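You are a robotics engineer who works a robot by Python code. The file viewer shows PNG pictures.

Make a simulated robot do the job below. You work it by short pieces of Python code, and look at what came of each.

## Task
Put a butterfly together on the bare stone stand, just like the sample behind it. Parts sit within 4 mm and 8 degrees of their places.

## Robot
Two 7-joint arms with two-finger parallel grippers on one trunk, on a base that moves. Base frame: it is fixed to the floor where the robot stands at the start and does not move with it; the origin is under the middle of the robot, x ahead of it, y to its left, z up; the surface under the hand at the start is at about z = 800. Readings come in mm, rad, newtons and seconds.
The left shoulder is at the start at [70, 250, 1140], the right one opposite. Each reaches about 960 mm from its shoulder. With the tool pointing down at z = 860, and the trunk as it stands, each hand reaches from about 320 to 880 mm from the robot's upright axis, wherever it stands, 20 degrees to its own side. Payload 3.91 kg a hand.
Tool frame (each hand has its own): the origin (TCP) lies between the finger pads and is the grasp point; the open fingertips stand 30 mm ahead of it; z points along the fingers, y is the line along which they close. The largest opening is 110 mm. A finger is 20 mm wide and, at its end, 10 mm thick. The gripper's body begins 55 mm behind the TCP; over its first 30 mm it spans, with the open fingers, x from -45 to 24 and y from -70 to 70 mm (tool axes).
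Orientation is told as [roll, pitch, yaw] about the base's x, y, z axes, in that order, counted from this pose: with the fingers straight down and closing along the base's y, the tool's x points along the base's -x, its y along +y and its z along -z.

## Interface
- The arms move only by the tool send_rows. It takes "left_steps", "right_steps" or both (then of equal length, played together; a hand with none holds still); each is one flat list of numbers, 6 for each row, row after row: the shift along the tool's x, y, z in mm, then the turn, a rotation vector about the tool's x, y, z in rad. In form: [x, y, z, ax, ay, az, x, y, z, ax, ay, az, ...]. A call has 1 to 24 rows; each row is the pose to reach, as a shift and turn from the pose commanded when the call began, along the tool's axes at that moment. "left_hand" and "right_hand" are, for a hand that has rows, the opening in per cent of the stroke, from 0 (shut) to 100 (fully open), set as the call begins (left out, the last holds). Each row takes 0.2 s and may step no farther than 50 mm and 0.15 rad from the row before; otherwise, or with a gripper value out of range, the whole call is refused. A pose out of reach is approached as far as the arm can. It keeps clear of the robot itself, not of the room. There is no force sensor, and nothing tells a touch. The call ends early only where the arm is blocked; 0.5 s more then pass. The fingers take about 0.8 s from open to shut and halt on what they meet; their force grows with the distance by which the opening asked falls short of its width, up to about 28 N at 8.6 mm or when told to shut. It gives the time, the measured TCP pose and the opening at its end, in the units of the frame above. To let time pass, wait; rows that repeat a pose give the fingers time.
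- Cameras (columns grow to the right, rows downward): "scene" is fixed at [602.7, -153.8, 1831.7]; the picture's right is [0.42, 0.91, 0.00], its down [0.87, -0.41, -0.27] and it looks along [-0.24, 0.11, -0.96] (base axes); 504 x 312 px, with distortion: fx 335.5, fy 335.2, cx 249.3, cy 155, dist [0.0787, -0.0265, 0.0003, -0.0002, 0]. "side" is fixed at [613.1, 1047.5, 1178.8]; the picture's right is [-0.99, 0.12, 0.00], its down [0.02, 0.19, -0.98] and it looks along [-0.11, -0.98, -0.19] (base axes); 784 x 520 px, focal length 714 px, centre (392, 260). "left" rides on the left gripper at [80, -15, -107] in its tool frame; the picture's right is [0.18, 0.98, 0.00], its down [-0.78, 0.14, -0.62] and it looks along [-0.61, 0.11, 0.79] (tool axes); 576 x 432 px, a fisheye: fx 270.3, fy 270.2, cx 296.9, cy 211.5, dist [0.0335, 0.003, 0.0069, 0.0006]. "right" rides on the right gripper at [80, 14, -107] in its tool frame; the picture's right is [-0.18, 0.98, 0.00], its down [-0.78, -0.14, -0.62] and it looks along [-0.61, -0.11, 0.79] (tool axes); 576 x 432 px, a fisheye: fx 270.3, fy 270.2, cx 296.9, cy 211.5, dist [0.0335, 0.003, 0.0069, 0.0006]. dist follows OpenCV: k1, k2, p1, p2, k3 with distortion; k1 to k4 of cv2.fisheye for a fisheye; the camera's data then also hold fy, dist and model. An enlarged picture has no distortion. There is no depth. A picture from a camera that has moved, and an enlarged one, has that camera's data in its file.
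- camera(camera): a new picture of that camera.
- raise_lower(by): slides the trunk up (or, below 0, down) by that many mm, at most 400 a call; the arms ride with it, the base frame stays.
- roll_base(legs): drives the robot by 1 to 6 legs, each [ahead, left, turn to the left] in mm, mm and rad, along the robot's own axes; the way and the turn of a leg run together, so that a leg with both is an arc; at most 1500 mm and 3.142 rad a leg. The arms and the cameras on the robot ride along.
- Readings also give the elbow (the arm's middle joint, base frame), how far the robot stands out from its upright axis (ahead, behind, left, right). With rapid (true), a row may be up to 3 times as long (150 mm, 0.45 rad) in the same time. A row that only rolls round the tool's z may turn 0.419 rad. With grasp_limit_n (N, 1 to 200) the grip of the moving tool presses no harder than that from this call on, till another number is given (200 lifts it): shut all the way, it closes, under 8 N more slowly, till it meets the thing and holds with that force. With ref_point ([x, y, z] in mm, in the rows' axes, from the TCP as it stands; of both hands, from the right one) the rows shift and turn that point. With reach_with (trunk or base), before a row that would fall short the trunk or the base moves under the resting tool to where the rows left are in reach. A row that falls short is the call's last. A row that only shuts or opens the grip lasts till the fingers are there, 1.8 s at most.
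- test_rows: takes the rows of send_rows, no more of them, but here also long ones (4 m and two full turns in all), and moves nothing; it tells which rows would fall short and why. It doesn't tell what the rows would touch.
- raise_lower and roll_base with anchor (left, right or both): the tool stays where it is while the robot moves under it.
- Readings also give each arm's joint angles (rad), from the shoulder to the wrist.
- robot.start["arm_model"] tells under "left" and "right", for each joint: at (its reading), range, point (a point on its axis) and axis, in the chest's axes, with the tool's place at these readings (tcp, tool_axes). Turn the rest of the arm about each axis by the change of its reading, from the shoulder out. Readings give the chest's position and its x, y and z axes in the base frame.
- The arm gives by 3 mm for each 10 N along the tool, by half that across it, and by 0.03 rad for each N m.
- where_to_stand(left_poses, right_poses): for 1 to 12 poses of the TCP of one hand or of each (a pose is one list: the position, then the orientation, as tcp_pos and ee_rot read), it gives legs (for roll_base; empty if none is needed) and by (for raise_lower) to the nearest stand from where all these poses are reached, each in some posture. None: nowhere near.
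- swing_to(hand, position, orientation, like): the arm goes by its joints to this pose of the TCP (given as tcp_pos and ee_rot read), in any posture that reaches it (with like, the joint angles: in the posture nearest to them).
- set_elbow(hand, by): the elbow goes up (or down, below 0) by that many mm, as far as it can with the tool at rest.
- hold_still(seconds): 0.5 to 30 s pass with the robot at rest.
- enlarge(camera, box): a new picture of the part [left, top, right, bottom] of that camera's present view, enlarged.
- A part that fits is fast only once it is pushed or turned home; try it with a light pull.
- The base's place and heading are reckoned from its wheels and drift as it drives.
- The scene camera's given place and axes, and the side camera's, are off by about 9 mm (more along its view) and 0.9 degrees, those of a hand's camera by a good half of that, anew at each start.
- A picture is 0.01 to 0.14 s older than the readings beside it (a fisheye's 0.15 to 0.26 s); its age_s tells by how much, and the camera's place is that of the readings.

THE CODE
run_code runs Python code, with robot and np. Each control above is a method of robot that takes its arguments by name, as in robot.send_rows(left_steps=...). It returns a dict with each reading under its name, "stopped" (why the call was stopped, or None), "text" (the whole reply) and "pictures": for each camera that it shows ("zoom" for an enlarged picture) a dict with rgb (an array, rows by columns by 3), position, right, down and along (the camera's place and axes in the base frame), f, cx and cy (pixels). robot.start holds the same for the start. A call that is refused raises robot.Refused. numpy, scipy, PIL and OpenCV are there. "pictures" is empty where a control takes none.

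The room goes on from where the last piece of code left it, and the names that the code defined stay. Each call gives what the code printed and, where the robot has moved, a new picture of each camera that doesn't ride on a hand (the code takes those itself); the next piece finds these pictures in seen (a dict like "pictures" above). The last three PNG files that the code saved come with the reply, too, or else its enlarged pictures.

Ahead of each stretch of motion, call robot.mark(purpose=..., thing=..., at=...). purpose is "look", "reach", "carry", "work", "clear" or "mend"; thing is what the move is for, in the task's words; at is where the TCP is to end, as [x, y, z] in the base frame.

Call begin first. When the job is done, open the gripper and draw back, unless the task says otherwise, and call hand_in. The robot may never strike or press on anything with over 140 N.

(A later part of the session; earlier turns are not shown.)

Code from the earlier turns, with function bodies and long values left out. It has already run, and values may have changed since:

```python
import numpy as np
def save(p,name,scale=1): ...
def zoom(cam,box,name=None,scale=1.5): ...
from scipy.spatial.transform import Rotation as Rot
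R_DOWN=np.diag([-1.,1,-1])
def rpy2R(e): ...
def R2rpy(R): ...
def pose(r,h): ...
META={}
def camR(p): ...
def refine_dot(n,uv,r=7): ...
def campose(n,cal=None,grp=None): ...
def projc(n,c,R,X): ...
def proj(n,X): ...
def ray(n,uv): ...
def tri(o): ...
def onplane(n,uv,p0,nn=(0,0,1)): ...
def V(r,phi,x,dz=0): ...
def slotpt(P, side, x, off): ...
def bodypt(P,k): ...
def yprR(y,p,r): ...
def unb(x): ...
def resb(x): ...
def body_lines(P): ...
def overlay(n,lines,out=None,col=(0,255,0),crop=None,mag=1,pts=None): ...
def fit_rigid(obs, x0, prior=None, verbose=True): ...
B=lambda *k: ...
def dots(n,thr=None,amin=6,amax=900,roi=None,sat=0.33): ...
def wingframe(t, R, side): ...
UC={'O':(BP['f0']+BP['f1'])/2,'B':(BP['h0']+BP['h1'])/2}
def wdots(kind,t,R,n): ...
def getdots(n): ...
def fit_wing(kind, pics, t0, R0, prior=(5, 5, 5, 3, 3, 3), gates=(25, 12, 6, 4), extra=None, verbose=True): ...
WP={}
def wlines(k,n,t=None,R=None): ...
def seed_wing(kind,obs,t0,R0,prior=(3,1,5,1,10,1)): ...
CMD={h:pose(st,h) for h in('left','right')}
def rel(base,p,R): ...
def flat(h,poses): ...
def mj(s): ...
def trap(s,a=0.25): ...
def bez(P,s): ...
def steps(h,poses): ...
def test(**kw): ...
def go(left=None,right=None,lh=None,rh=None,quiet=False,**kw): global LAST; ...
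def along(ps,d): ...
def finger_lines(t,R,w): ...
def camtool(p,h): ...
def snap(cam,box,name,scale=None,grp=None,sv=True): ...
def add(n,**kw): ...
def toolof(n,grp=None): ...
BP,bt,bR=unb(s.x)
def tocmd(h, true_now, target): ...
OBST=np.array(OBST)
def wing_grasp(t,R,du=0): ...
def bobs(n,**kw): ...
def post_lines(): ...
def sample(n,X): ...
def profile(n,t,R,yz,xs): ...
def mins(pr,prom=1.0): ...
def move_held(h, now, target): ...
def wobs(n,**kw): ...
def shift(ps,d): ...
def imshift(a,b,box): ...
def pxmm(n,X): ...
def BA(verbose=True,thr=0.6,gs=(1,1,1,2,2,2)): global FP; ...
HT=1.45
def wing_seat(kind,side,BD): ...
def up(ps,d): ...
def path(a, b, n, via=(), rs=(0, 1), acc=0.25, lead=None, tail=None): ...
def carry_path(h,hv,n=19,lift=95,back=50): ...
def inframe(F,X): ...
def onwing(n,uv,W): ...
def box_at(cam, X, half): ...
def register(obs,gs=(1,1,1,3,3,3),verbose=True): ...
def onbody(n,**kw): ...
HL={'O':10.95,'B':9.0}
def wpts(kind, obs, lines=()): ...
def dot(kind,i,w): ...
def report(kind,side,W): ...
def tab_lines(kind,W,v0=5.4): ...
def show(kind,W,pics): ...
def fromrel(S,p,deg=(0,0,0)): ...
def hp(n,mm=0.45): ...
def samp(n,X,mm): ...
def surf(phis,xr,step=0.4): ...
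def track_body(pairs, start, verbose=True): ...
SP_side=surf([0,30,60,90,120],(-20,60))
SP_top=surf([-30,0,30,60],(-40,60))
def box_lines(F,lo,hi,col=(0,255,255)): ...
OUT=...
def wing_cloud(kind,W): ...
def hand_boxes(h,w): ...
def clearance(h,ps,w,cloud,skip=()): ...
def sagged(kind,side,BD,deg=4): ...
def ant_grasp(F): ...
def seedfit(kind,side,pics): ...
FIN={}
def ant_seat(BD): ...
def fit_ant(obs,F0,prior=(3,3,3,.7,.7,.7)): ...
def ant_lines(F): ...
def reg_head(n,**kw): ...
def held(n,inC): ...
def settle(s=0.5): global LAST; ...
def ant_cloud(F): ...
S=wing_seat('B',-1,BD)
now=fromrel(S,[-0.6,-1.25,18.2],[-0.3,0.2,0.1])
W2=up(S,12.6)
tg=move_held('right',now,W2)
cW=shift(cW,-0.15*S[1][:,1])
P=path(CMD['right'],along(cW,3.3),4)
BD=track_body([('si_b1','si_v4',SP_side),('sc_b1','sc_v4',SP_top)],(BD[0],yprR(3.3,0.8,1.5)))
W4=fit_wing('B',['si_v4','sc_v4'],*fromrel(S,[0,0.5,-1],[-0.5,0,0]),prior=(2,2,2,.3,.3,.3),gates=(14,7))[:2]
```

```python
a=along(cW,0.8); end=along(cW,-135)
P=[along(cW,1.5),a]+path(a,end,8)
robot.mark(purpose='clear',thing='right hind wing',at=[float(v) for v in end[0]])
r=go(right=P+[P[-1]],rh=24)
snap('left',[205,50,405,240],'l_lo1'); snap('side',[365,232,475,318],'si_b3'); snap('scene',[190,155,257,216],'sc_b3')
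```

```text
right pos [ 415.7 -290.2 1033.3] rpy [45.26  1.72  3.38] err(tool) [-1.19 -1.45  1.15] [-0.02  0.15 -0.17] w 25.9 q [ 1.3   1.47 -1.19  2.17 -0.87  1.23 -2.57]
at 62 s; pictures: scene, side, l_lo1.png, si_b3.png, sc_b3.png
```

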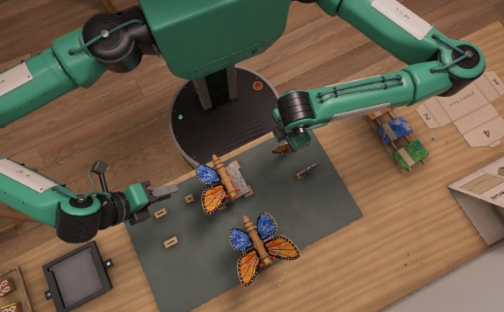

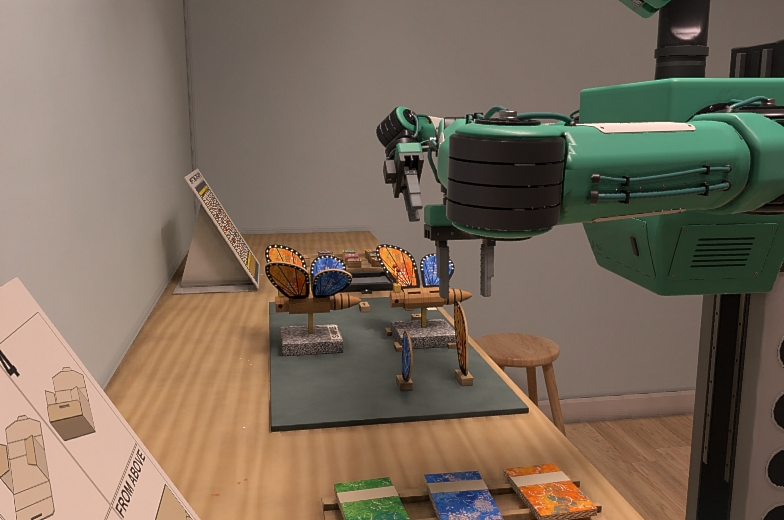

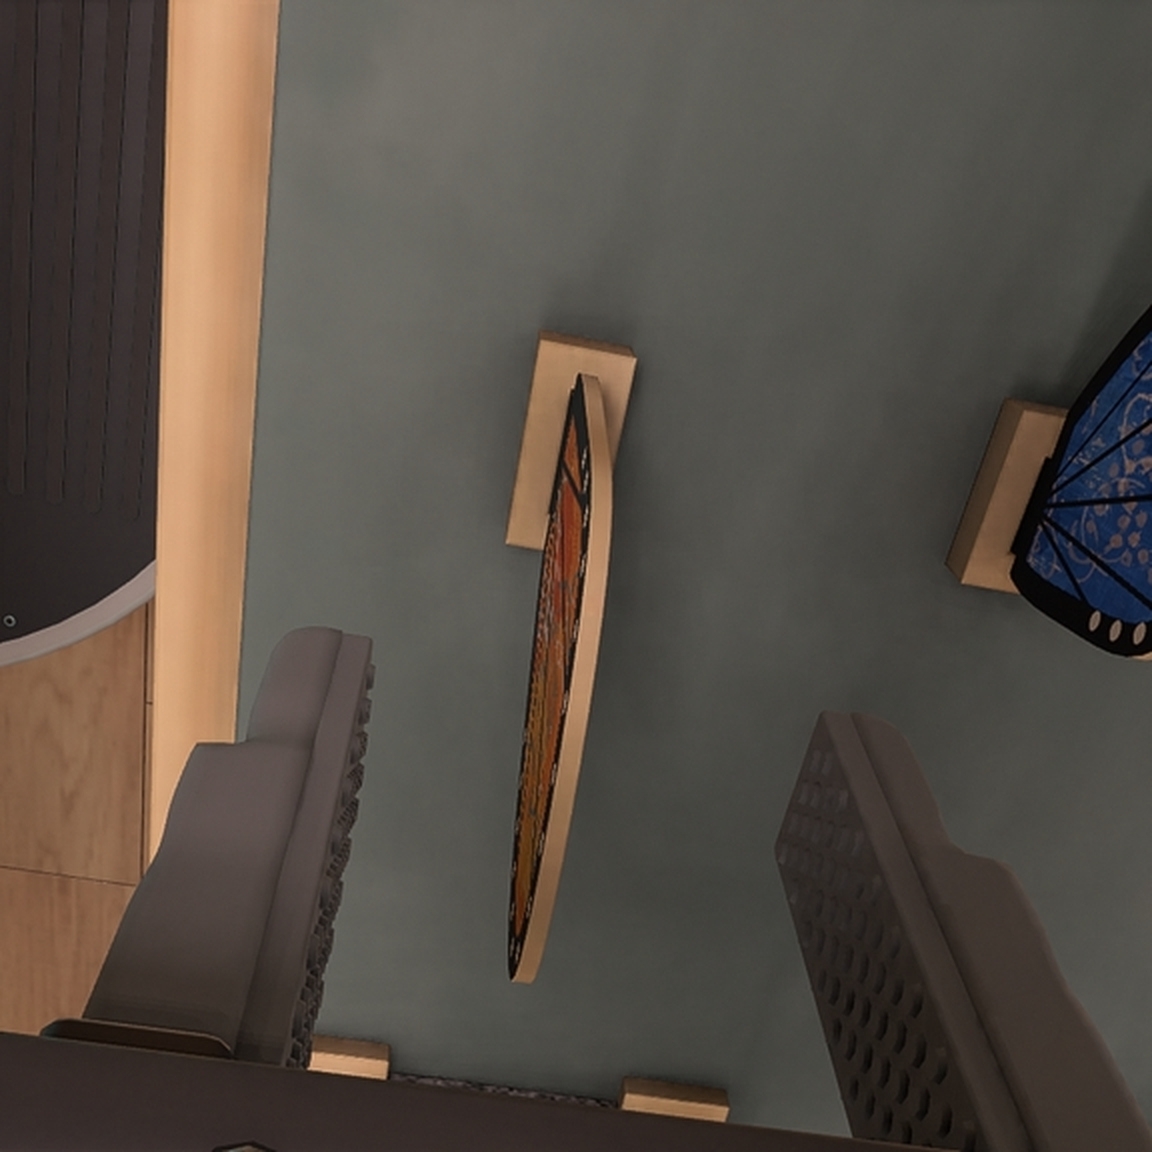

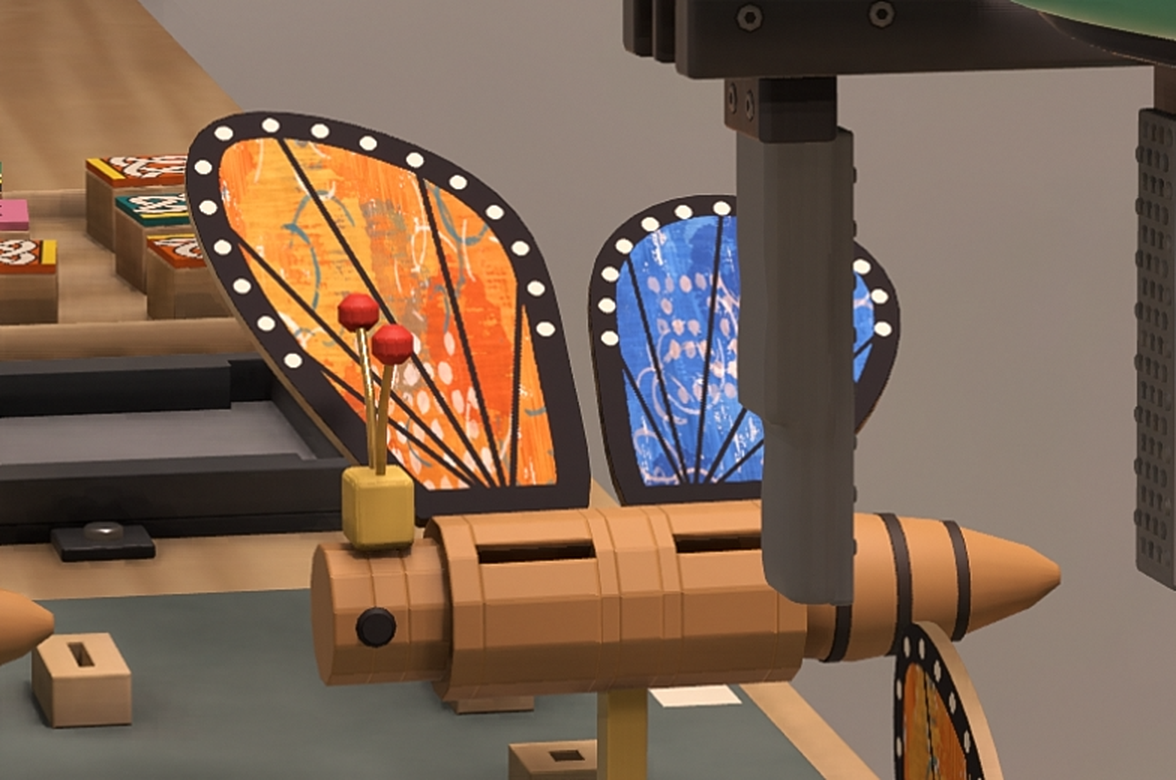

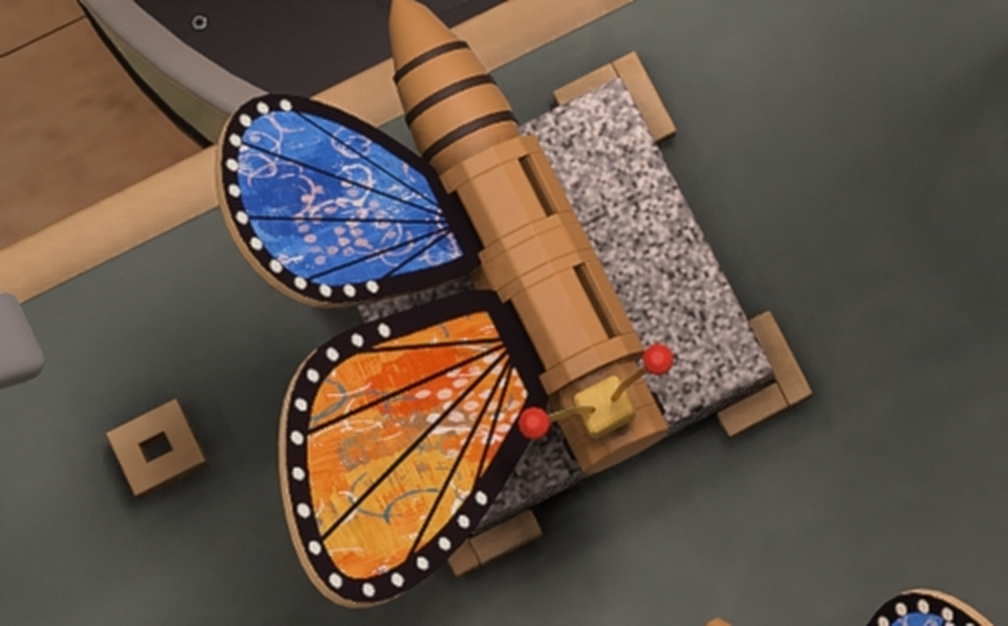

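View /workdir/runs/start0/l_lo1.png

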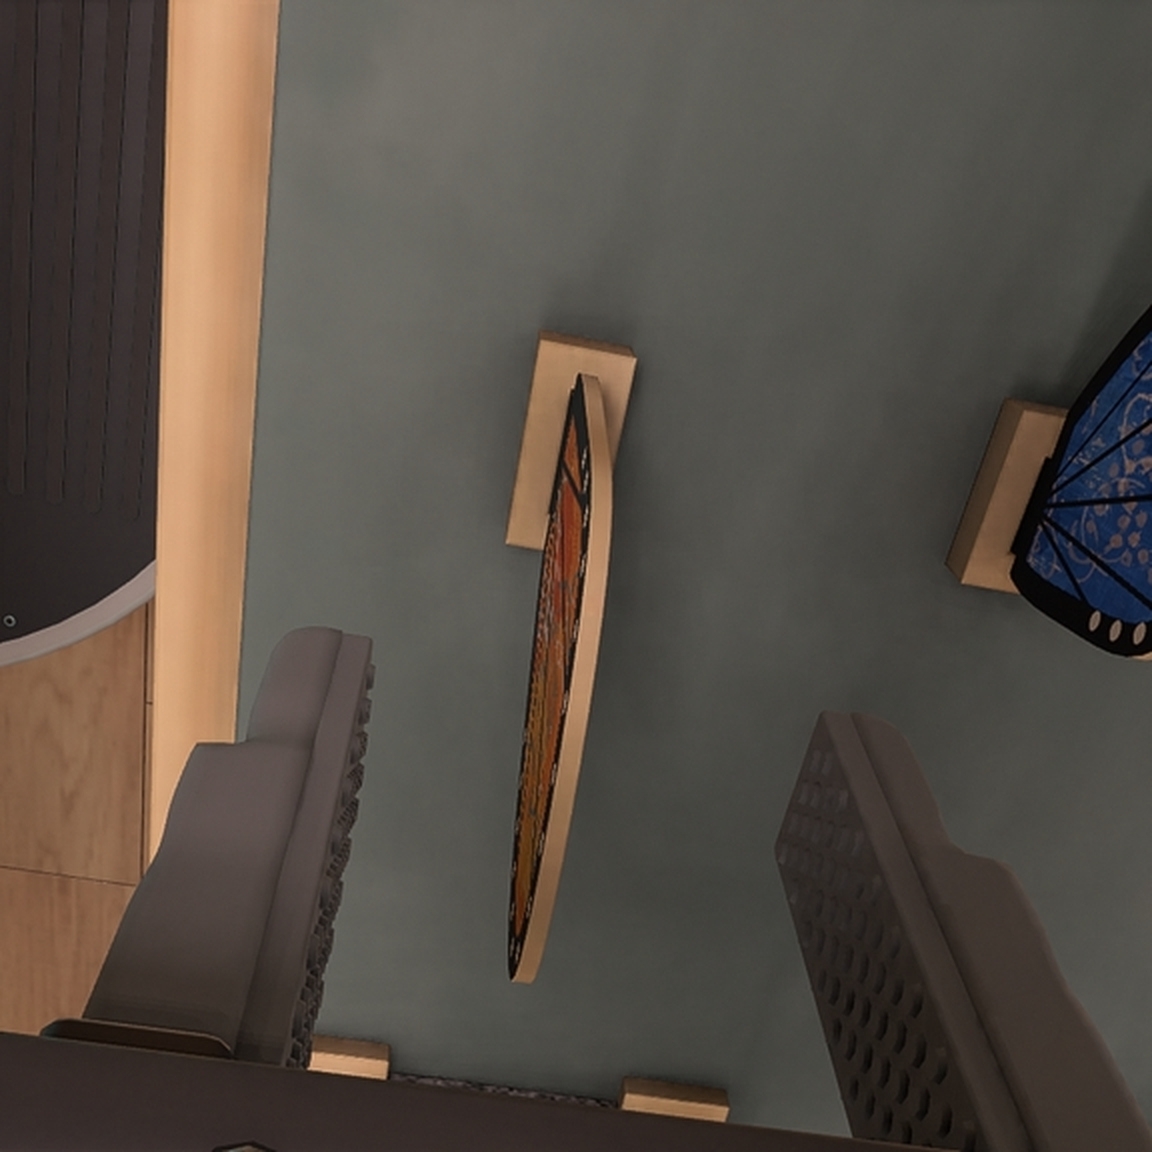

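```python
register(wobs('l_lo1',LOb=(539,340),LOc=(637,358),LOa=(505,544),LBb=(1026,402),LBa=(962,583),B2c=(388,1060),B3c=(623,1095),B3=(729,1106)),gs=(1,1,1,1.5,1.5,1.5))
T=toolof('l_lo1'); print('tool',T[0],yprR(T[1]) if False else Rot.from_matrix(T[1]).as_euler('ZYX',degrees=True), 'cmd',CMD['left'][0], 'read',META['l_lo1']['read'][0])
g=wing_grasp(*WP['LO']); print('rel',rel(T,*g))
W=WP['LO']; poly=OUT['O']
L=[W[0]+np.c_[np.r_[poly[:,0],poly[0,0]]-UC['O']+.55,np.full(len(poly)+1,w),np.r_[poly[:,1],poly[0,1]]]@W[1].T for w in(HT,-HT)]
overlay('l_lo1',L+[np.array([p]) for p in wdots('O',*W,'l_lo1')],crop=(400,300,760,1020),mag=1.5)
BD=track_body([('si_b1','si_b3',SP_side),('sc_b1','sc_b3',SP_top)],BD)
FIN['RB']=seedfit('B',-1,['si_b3','sc_b3']); report('B',-1,FIN['RB'])
W=fit_wing('O',['si_b3','sc_b3'],*FIN['RO'],prior=(1,1,2,3,3,3),gates=(12,6,4))[:2]; report('O',-1,W)
show('B',FIN['RB'],['si_b3','sc_b3'])
```

```text
reg [-0.99 -0.71  0.46 -1.81  0.22  0.44] [(1.0, -0.0), (-1.0, -2.0), (1.0, -1.0), (-2.0, 7.0), (-0.0, -0.0), (-1.0, 3.0), (2.0, -1.0), (0.0, 1.0)]
tool [389.61  64.65 964.49] [ 93.7   -3.49 179.89] cmd [391.65  63.95 964.  ] read [391.4  62.8 963.8]
rel [-1.26  1.8  80.44  0.    0.    0.  ]
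body [ 418.11 -136.33  882.  ] [3.32 0.74 4.06]
B t [ 401.67 -137.01  882.57] ypr [ 3.4   0.45 46.73] dx [ 0.42  0.45  0.05  0.66 -0.14  0.27]
    si_b3 10 mean [-1.14  0.1 ] rms 1.47
    sc_b3 11 mean [-0.31 -1.57] rms 1.7
origin [0.42 0.45 0.05] deg [ 0.66 -0.14  0.27] tip corners [array([-8.6 ,  0.35,  5.43]), array([9.4 , 0.43, 5.47])]
O t [ 437.48 -134.86  882.2 ] ypr [ 3.33  0.42 46.79] dx [-0.33  0.19  0.24  0.68 -0.04  0.75]
    si_b3 16 mean [-1.16  0.12] rms 1.24
    sc_b3 16 mean [-0.34 -1.96] rms 2.02
origin [0.47 0.56 0.07] deg [ 0.72 -0.22  0.23] tip corners [array([-10.5 ,   0.45,   5.43]), array([11.39,  0.54,  5.51])]
at 62 s; pictures: ov_l_lo1.png, ov_si_b3.png, ov_sc_b3.png
```

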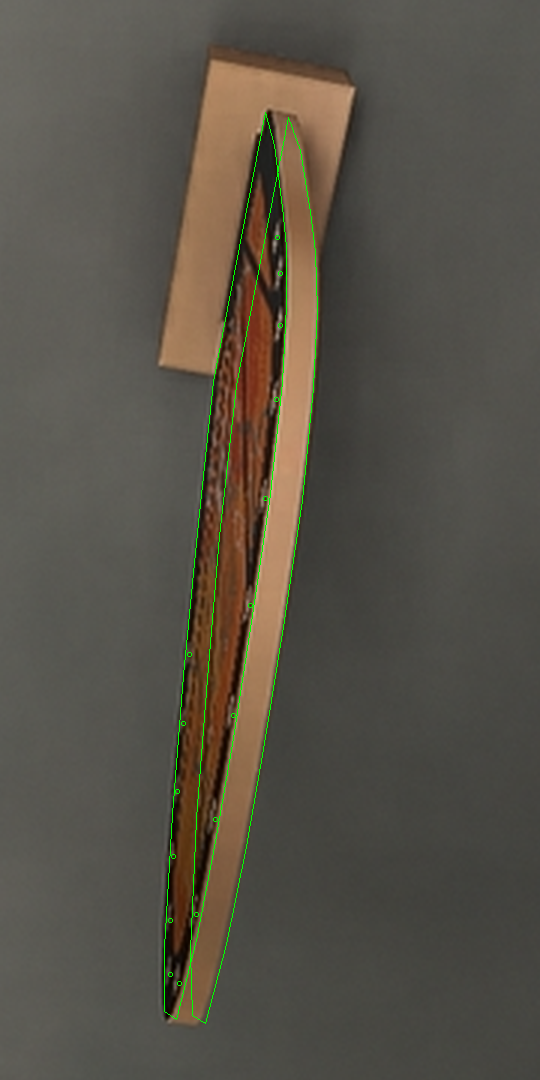

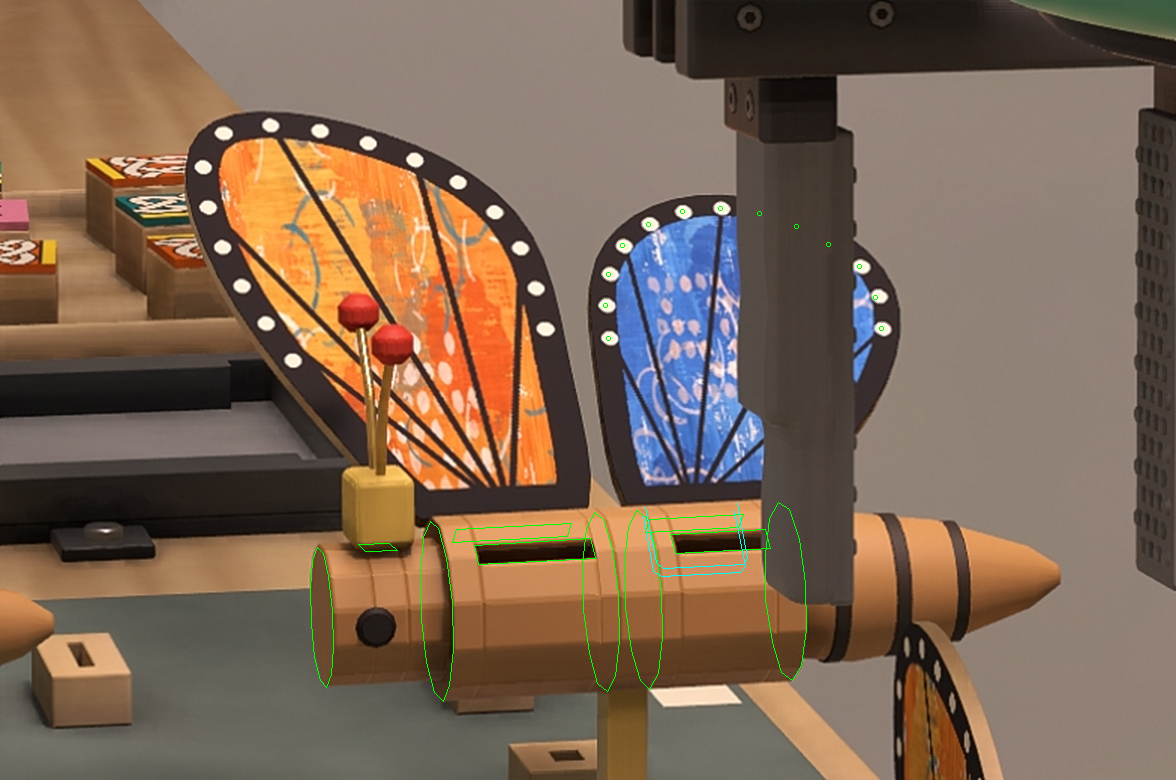

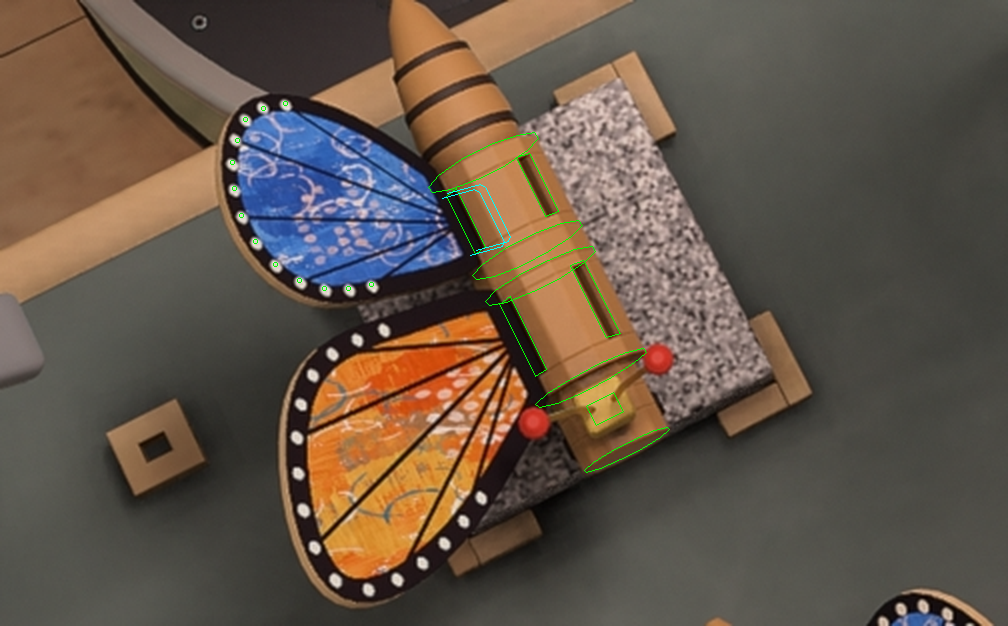

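```python
g=shift(wing_grasp(*WP['LO']),[0.2,0,0]); c=tocmd('left',T,g)
P=path(CMD['left'],c,6); print(steps('left',P))
robot.mark(purpose='reach',thing='left front (orange) wing',at=[float(v) for v in g[0].round(0)])
go(left=P,lh=17)
go(left=[CMD['left']],lh=0)
cLO=CMD['left']
snap('left',[0,0,576,432],'l_lo2',scale=1.5)
snap('side',[365,232,475,350],'si_lo2')
```

```text
(np.float64(17.883089013794724), 0.0007816148180494319)
left pos [393.4  67.7 883.6] rpy [  0.     3.44 -86.29] err(tool) [ 0.   -0.16  0.04] [-0.15 -0.33 -0.23] w 18.6 q [ 1.42  0.5  -1.62  2.22  1.41 -1.61  0.21]
left pos [393.5  68.1 883.8] rpy [  0.     3.67 -86.29] err(tool) [ 0.41 -0.03 -0.13] [-0.15 -0.1  -0.23] w 2.6 q [ 1.42  0.5  -1.62  2.22  1.41 -1.61  0.21]
at 65 s; pictures: scene, side, l_lo2.png, si_lo2.png
```

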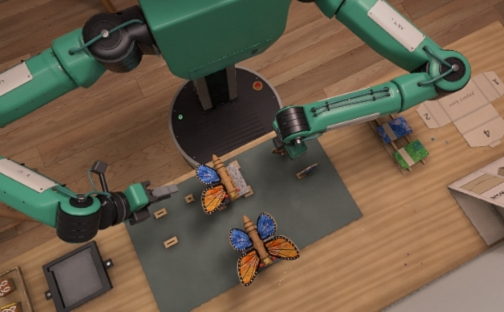

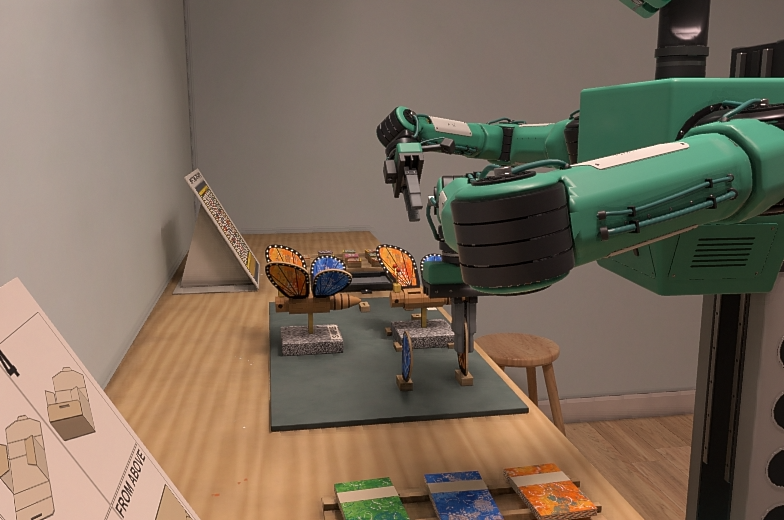

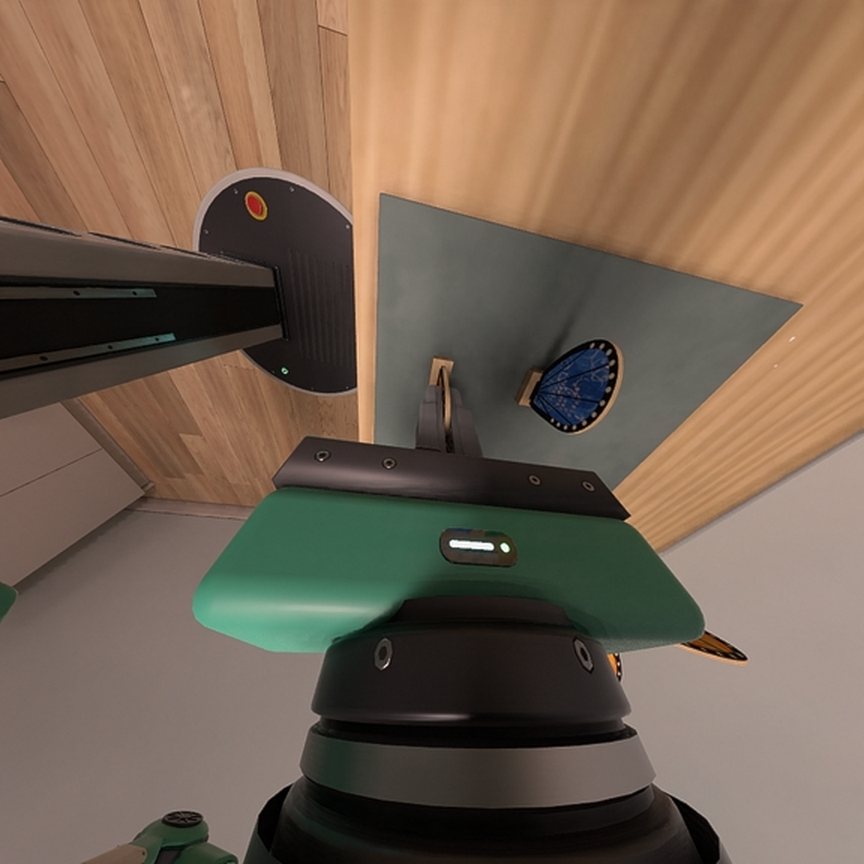

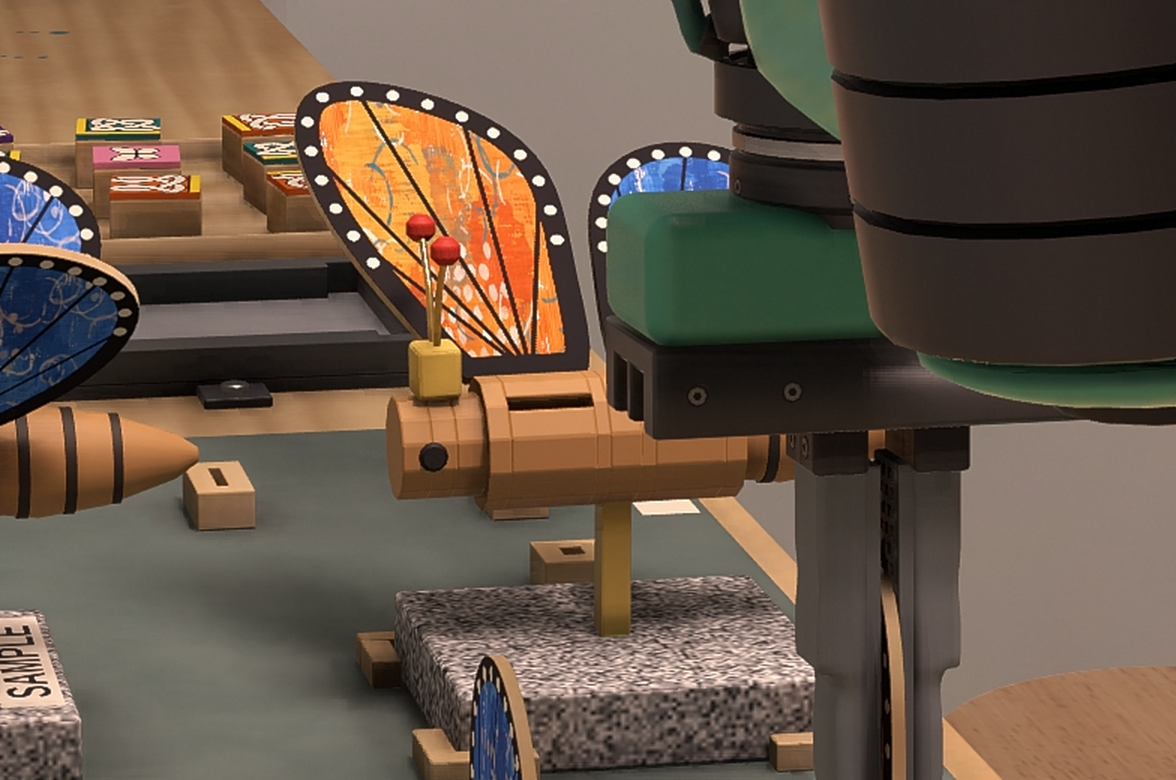

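```python
from scipy.spatial import cKDTree
def body_cloud(BD):
    P=[]
    for x in np.arange(-90,59,2.):
        r_=BP['r'] if -32<=x<=36 else (BP['rh'] if x>36 else 14.5)
        for ph in np.arange(0,360,10): P.append([x,r_*np.sin(np.radians(ph)),r_*np.cos(np.radians(ph))])
    return BD[0]+np.array(P)@BD[1].T
def tab_cloud(kind,W): return W[0]+np.array([[u,0,v] for u in np.linspace(-HL[kind],HL[kind],7) for v in(5.4,10,15)])@W[1].T
def held_pose(h,ps,W):
    p,R=CMD[h]; G=ps[1]@R.T; return ps[0]+G@(W[0]-p),G@W[1]
def check(h,P,kind,W,obst,w=3):
    tr={k:cKDTree(c) for k,c in obst.items()}; q=[CMD[h]]+list(P)
    for i,(a,b) in enumerate(zip(q,q[1:])):
        best={};hb=('',999)
        for f in(0.33,0.66,1):
            ps=(a[0]+(b[0]-a[0])*f,a[1]@Rot.from_rotvec(Rot.from_matrix(a[1].T@b[1]).as_rotvec()*f).as_matrix())
            if W is not None:
                Wn=held_pose(h,ps,W); c=np.r_[wing_cloud(kind,Wn),tab_cloud(kind,Wn)]
                for k,t in tr.items(): best[k]=min(best.get(k,999),round(float(t.query(c)[0].min()),1))
            for k,c in obst.items():
                r=clearance(h,ps,w,c)
                if r[1]<hb[1]: hb=(k+':'+r[0],r[1])
        print(i,b[0].round(0),best,hb)
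print(type(OBST), np.shape(OBST) if not isinstance(OBST,dict) else OBST.keys())
S=wing_seat('O',+1,BD); hv=move_held('left',WP['LO'],up(S,21))
print(hv[0],Rot.from_matrix(hv[1]@R_DOWN.T).as_euler('xyz',degrees=True), Rot.from_matrix(CMD['left'][1].T@hv[1]).magnitude())
P=carry_path('left',hv,n=19); print(steps('left',P))
obst=dict(LB=wing_cloud('B',WP['LB']),ant=ant_cloud(ant_seat(BD)),body=body_cloud(BD),RO=wing_cloud('O',W),RB=wing_cloud('B',FIN['RB']))
if not isinstance(OBST,dict): obst['sample']=np.array(OBST)
FIN['RO']=W
check('left',P,'O',WP['LO'],obst)
test(left=P)
```

```text
<class 'numpy.ndarray'> (116, 3)
[435.16 -70.45 961.29] [-38.07   0.78   3.15] 1.696254973222182
(np.float64(14.20608228187101), 0.14139464291734252)
0 [394.  68. 885.] {'LB': 90.2, 'ant': 150.8, 'body': 134.9, 'RO': 166.5, 'RB': 165.4, 'sample': 1.3} ('sample:fing-1', 0.7)
1 [394.  68. 890.] {'LB': 90.2, 'ant': 149.8, 'body': 135.1, 'RO': 166.5, 'RB': 165.5, 'sample': 1.3} ('sample:fing-1', 0.7)
2 [394.  68. 899.] {'LB': 90.2, 'ant': 148.6, 'body': 135.9, 'RO': 166.7, 'RB': 165.6, 'sample': 1.3} ('sample:fing-1', 0.7)
3 [394.  67. 911.] {'LB': 90.2, 'ant': 147.3, 'body': 137.4, 'RO': 167.3, 'RB': 166.2, 'sample': 1.4} ('sample:fing-1', 0.6)
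4 [395.  65. 925.] {'LB': 90.1, 'ant': 143.6, 'body': 139.4, 'RO': 167.9, 'RB': 167.0, 'sample': 0.6} ('sample:tip-1', 0.0)
5 [397.  59. 938.] {'LB': 90.4, 'ant': 136.9, 'body': 138.8, 'RO': 166.1, 'RB': 165.8, 'sample': 0.8} ('sample:tip-1', 0.0)
6 [400.  51. 949.] {'LB': 91.9, 'ant': 129.6, 'body': 136.3, 'RO': 162.0, 'RB': 162.1, 'sample': 1.1} ('sample:tip-1', 0.0)
7 [403.  41. 959.] {'LB': 95.4, 'ant': 121.5, 'body': 130.6, 'RO': 156.7, 'RB': 157.0, 'sample': 0.9} ('sample:tip-1', 5.0)
8 [407.  30. 966.] {'LB': 100.9, 'ant': 112.1, 'body': 122.2, 'RO': 148.8, 'RB': 149.4, 'sample': 1.5} ('sample:tip-1', 13.5)
9 [411.  18. 972.] {'LB': 108.6, 'ant': 102.4, 'body': 112.0, 'RO': 138.2, 'RB': 139.1, 'sample': 1.5} ('sample:tip1', 19.8)
10 [416.   5. 977.] {'LB': 118.3, 'ant': 90.9, 'body': 96.1, 'RO': 125.0, 'RB': 125.0, 'sample': 12.3} ('sample:tip1', 28.1)
11 [420.  -8. 980.] {'LB': 129.3, 'ant': 78.1, 'body': 80.5, 'RO': 108.1, 'RB': 108.5, 'sample': 30.7} ('sample:tip1', 36.6)
12 [424. -22. 981.] {'LB': 141.1, 'ant': 63.9, 'body': 65.1, 'RO': 91.5, 'RB': 92.5, 'sample': 49.5} ('sample:tip1', 48.3)
13 [428. -35. 980.] {'LB': 152.4, 'ant': 49.8, 'body': 50.3, 'RO': 75.1, 'RB': 77.5, 'sample': 67.2} ('sample:tip1', 61.5)
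14 [431. -49. 976.] {'LB': 162.0, 'ant': 35.8, 'body': 35.9, 'RO': 59.1, 'RB': 63.0, 'sample': 81.1} ('ant:tip-1', 52.3)
15 [434. -59. 971.] {'LB': 167.8, 'ant': 25.9, 'body': 24.1, 'RO': 45.9, 'RB': 48.8, 'sample': 74.7} ('ant:tip-1', 40.3)
16 [435. -66. 966.] {'LB': 167.2, 'ant': 21.3, 'body': 16.0, 'RO': 37.1, 'RB': 39.3, 'sample': 70.9} ('ant:tip-1', 32.2)
17 [435. -69. 963.] {'LB': 165.7, 'ant': 18.3, 'body': 10.9, 'RO': 32.3, 'RB': 34.5, 'sample': 69.2} ('ant:tip-1', 28.0)
18 [435. -70. 961.] {'LB': 165.7, 'ant': 18.0, 'body': 9.3, 'RO': 30.9, 'RB': 33.2, 'sample': 68.8} ('ant:tip-1', 26.9)
every row is in reach
at 65 s; pictures: scene, side
```

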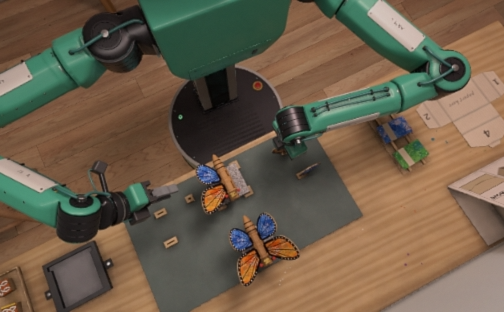

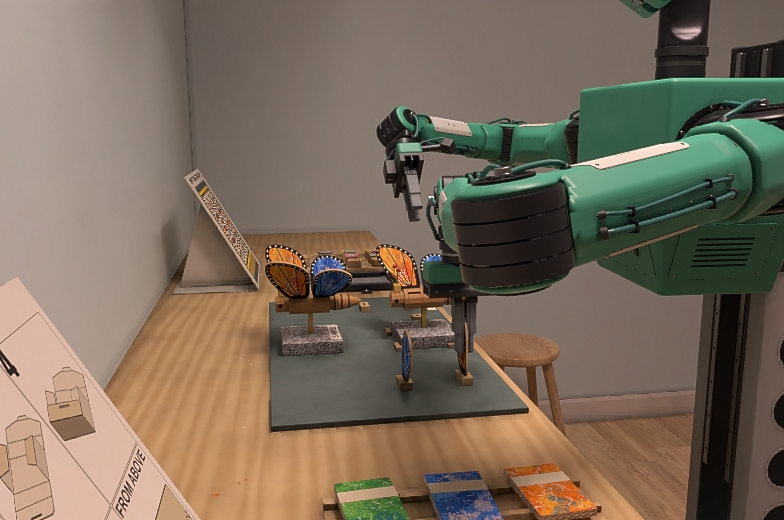

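```python
SAMPLE=np.array(OBST); SAMPLE=SAMPLE[SAMPLE[:,0]>520]; print(len(SAMPLE))
Wpred=held_pose('left',hv,WP['LO'])
robot.mark(purpose='carry',thing='left front (orange) wing',at=[float(v) for v in wing_grasp(*S)[0].round(0)])
go(left=P+[P[-1]]*2)
X=S[0]+S[1]@[0,0,20]
snap('left',box_at('left',X,40),'l_lo3')
snap('side',[365,232,475,318],'si_lo3')
snap('scene',[190,155,265,216],'sc_lo3')
show('O',Wpred,['l_lo3','si_lo3','sc_lo3'])
```

```text
58
left pos [434.  -70.1 962.3] rpy [-37.99   0.69   2.98] err(tool) [ 1.15 -0.28 -1.04] [-0.08  0.03  0.19] w 2.6 q [ 1.28  0.46 -1.35  2.12  1.33 -1.12  1.68]
at 69 s; pictures: scene, side, ov_l_lo3.png, ov_si_lo3.png, ov_sc_lo3.png
```

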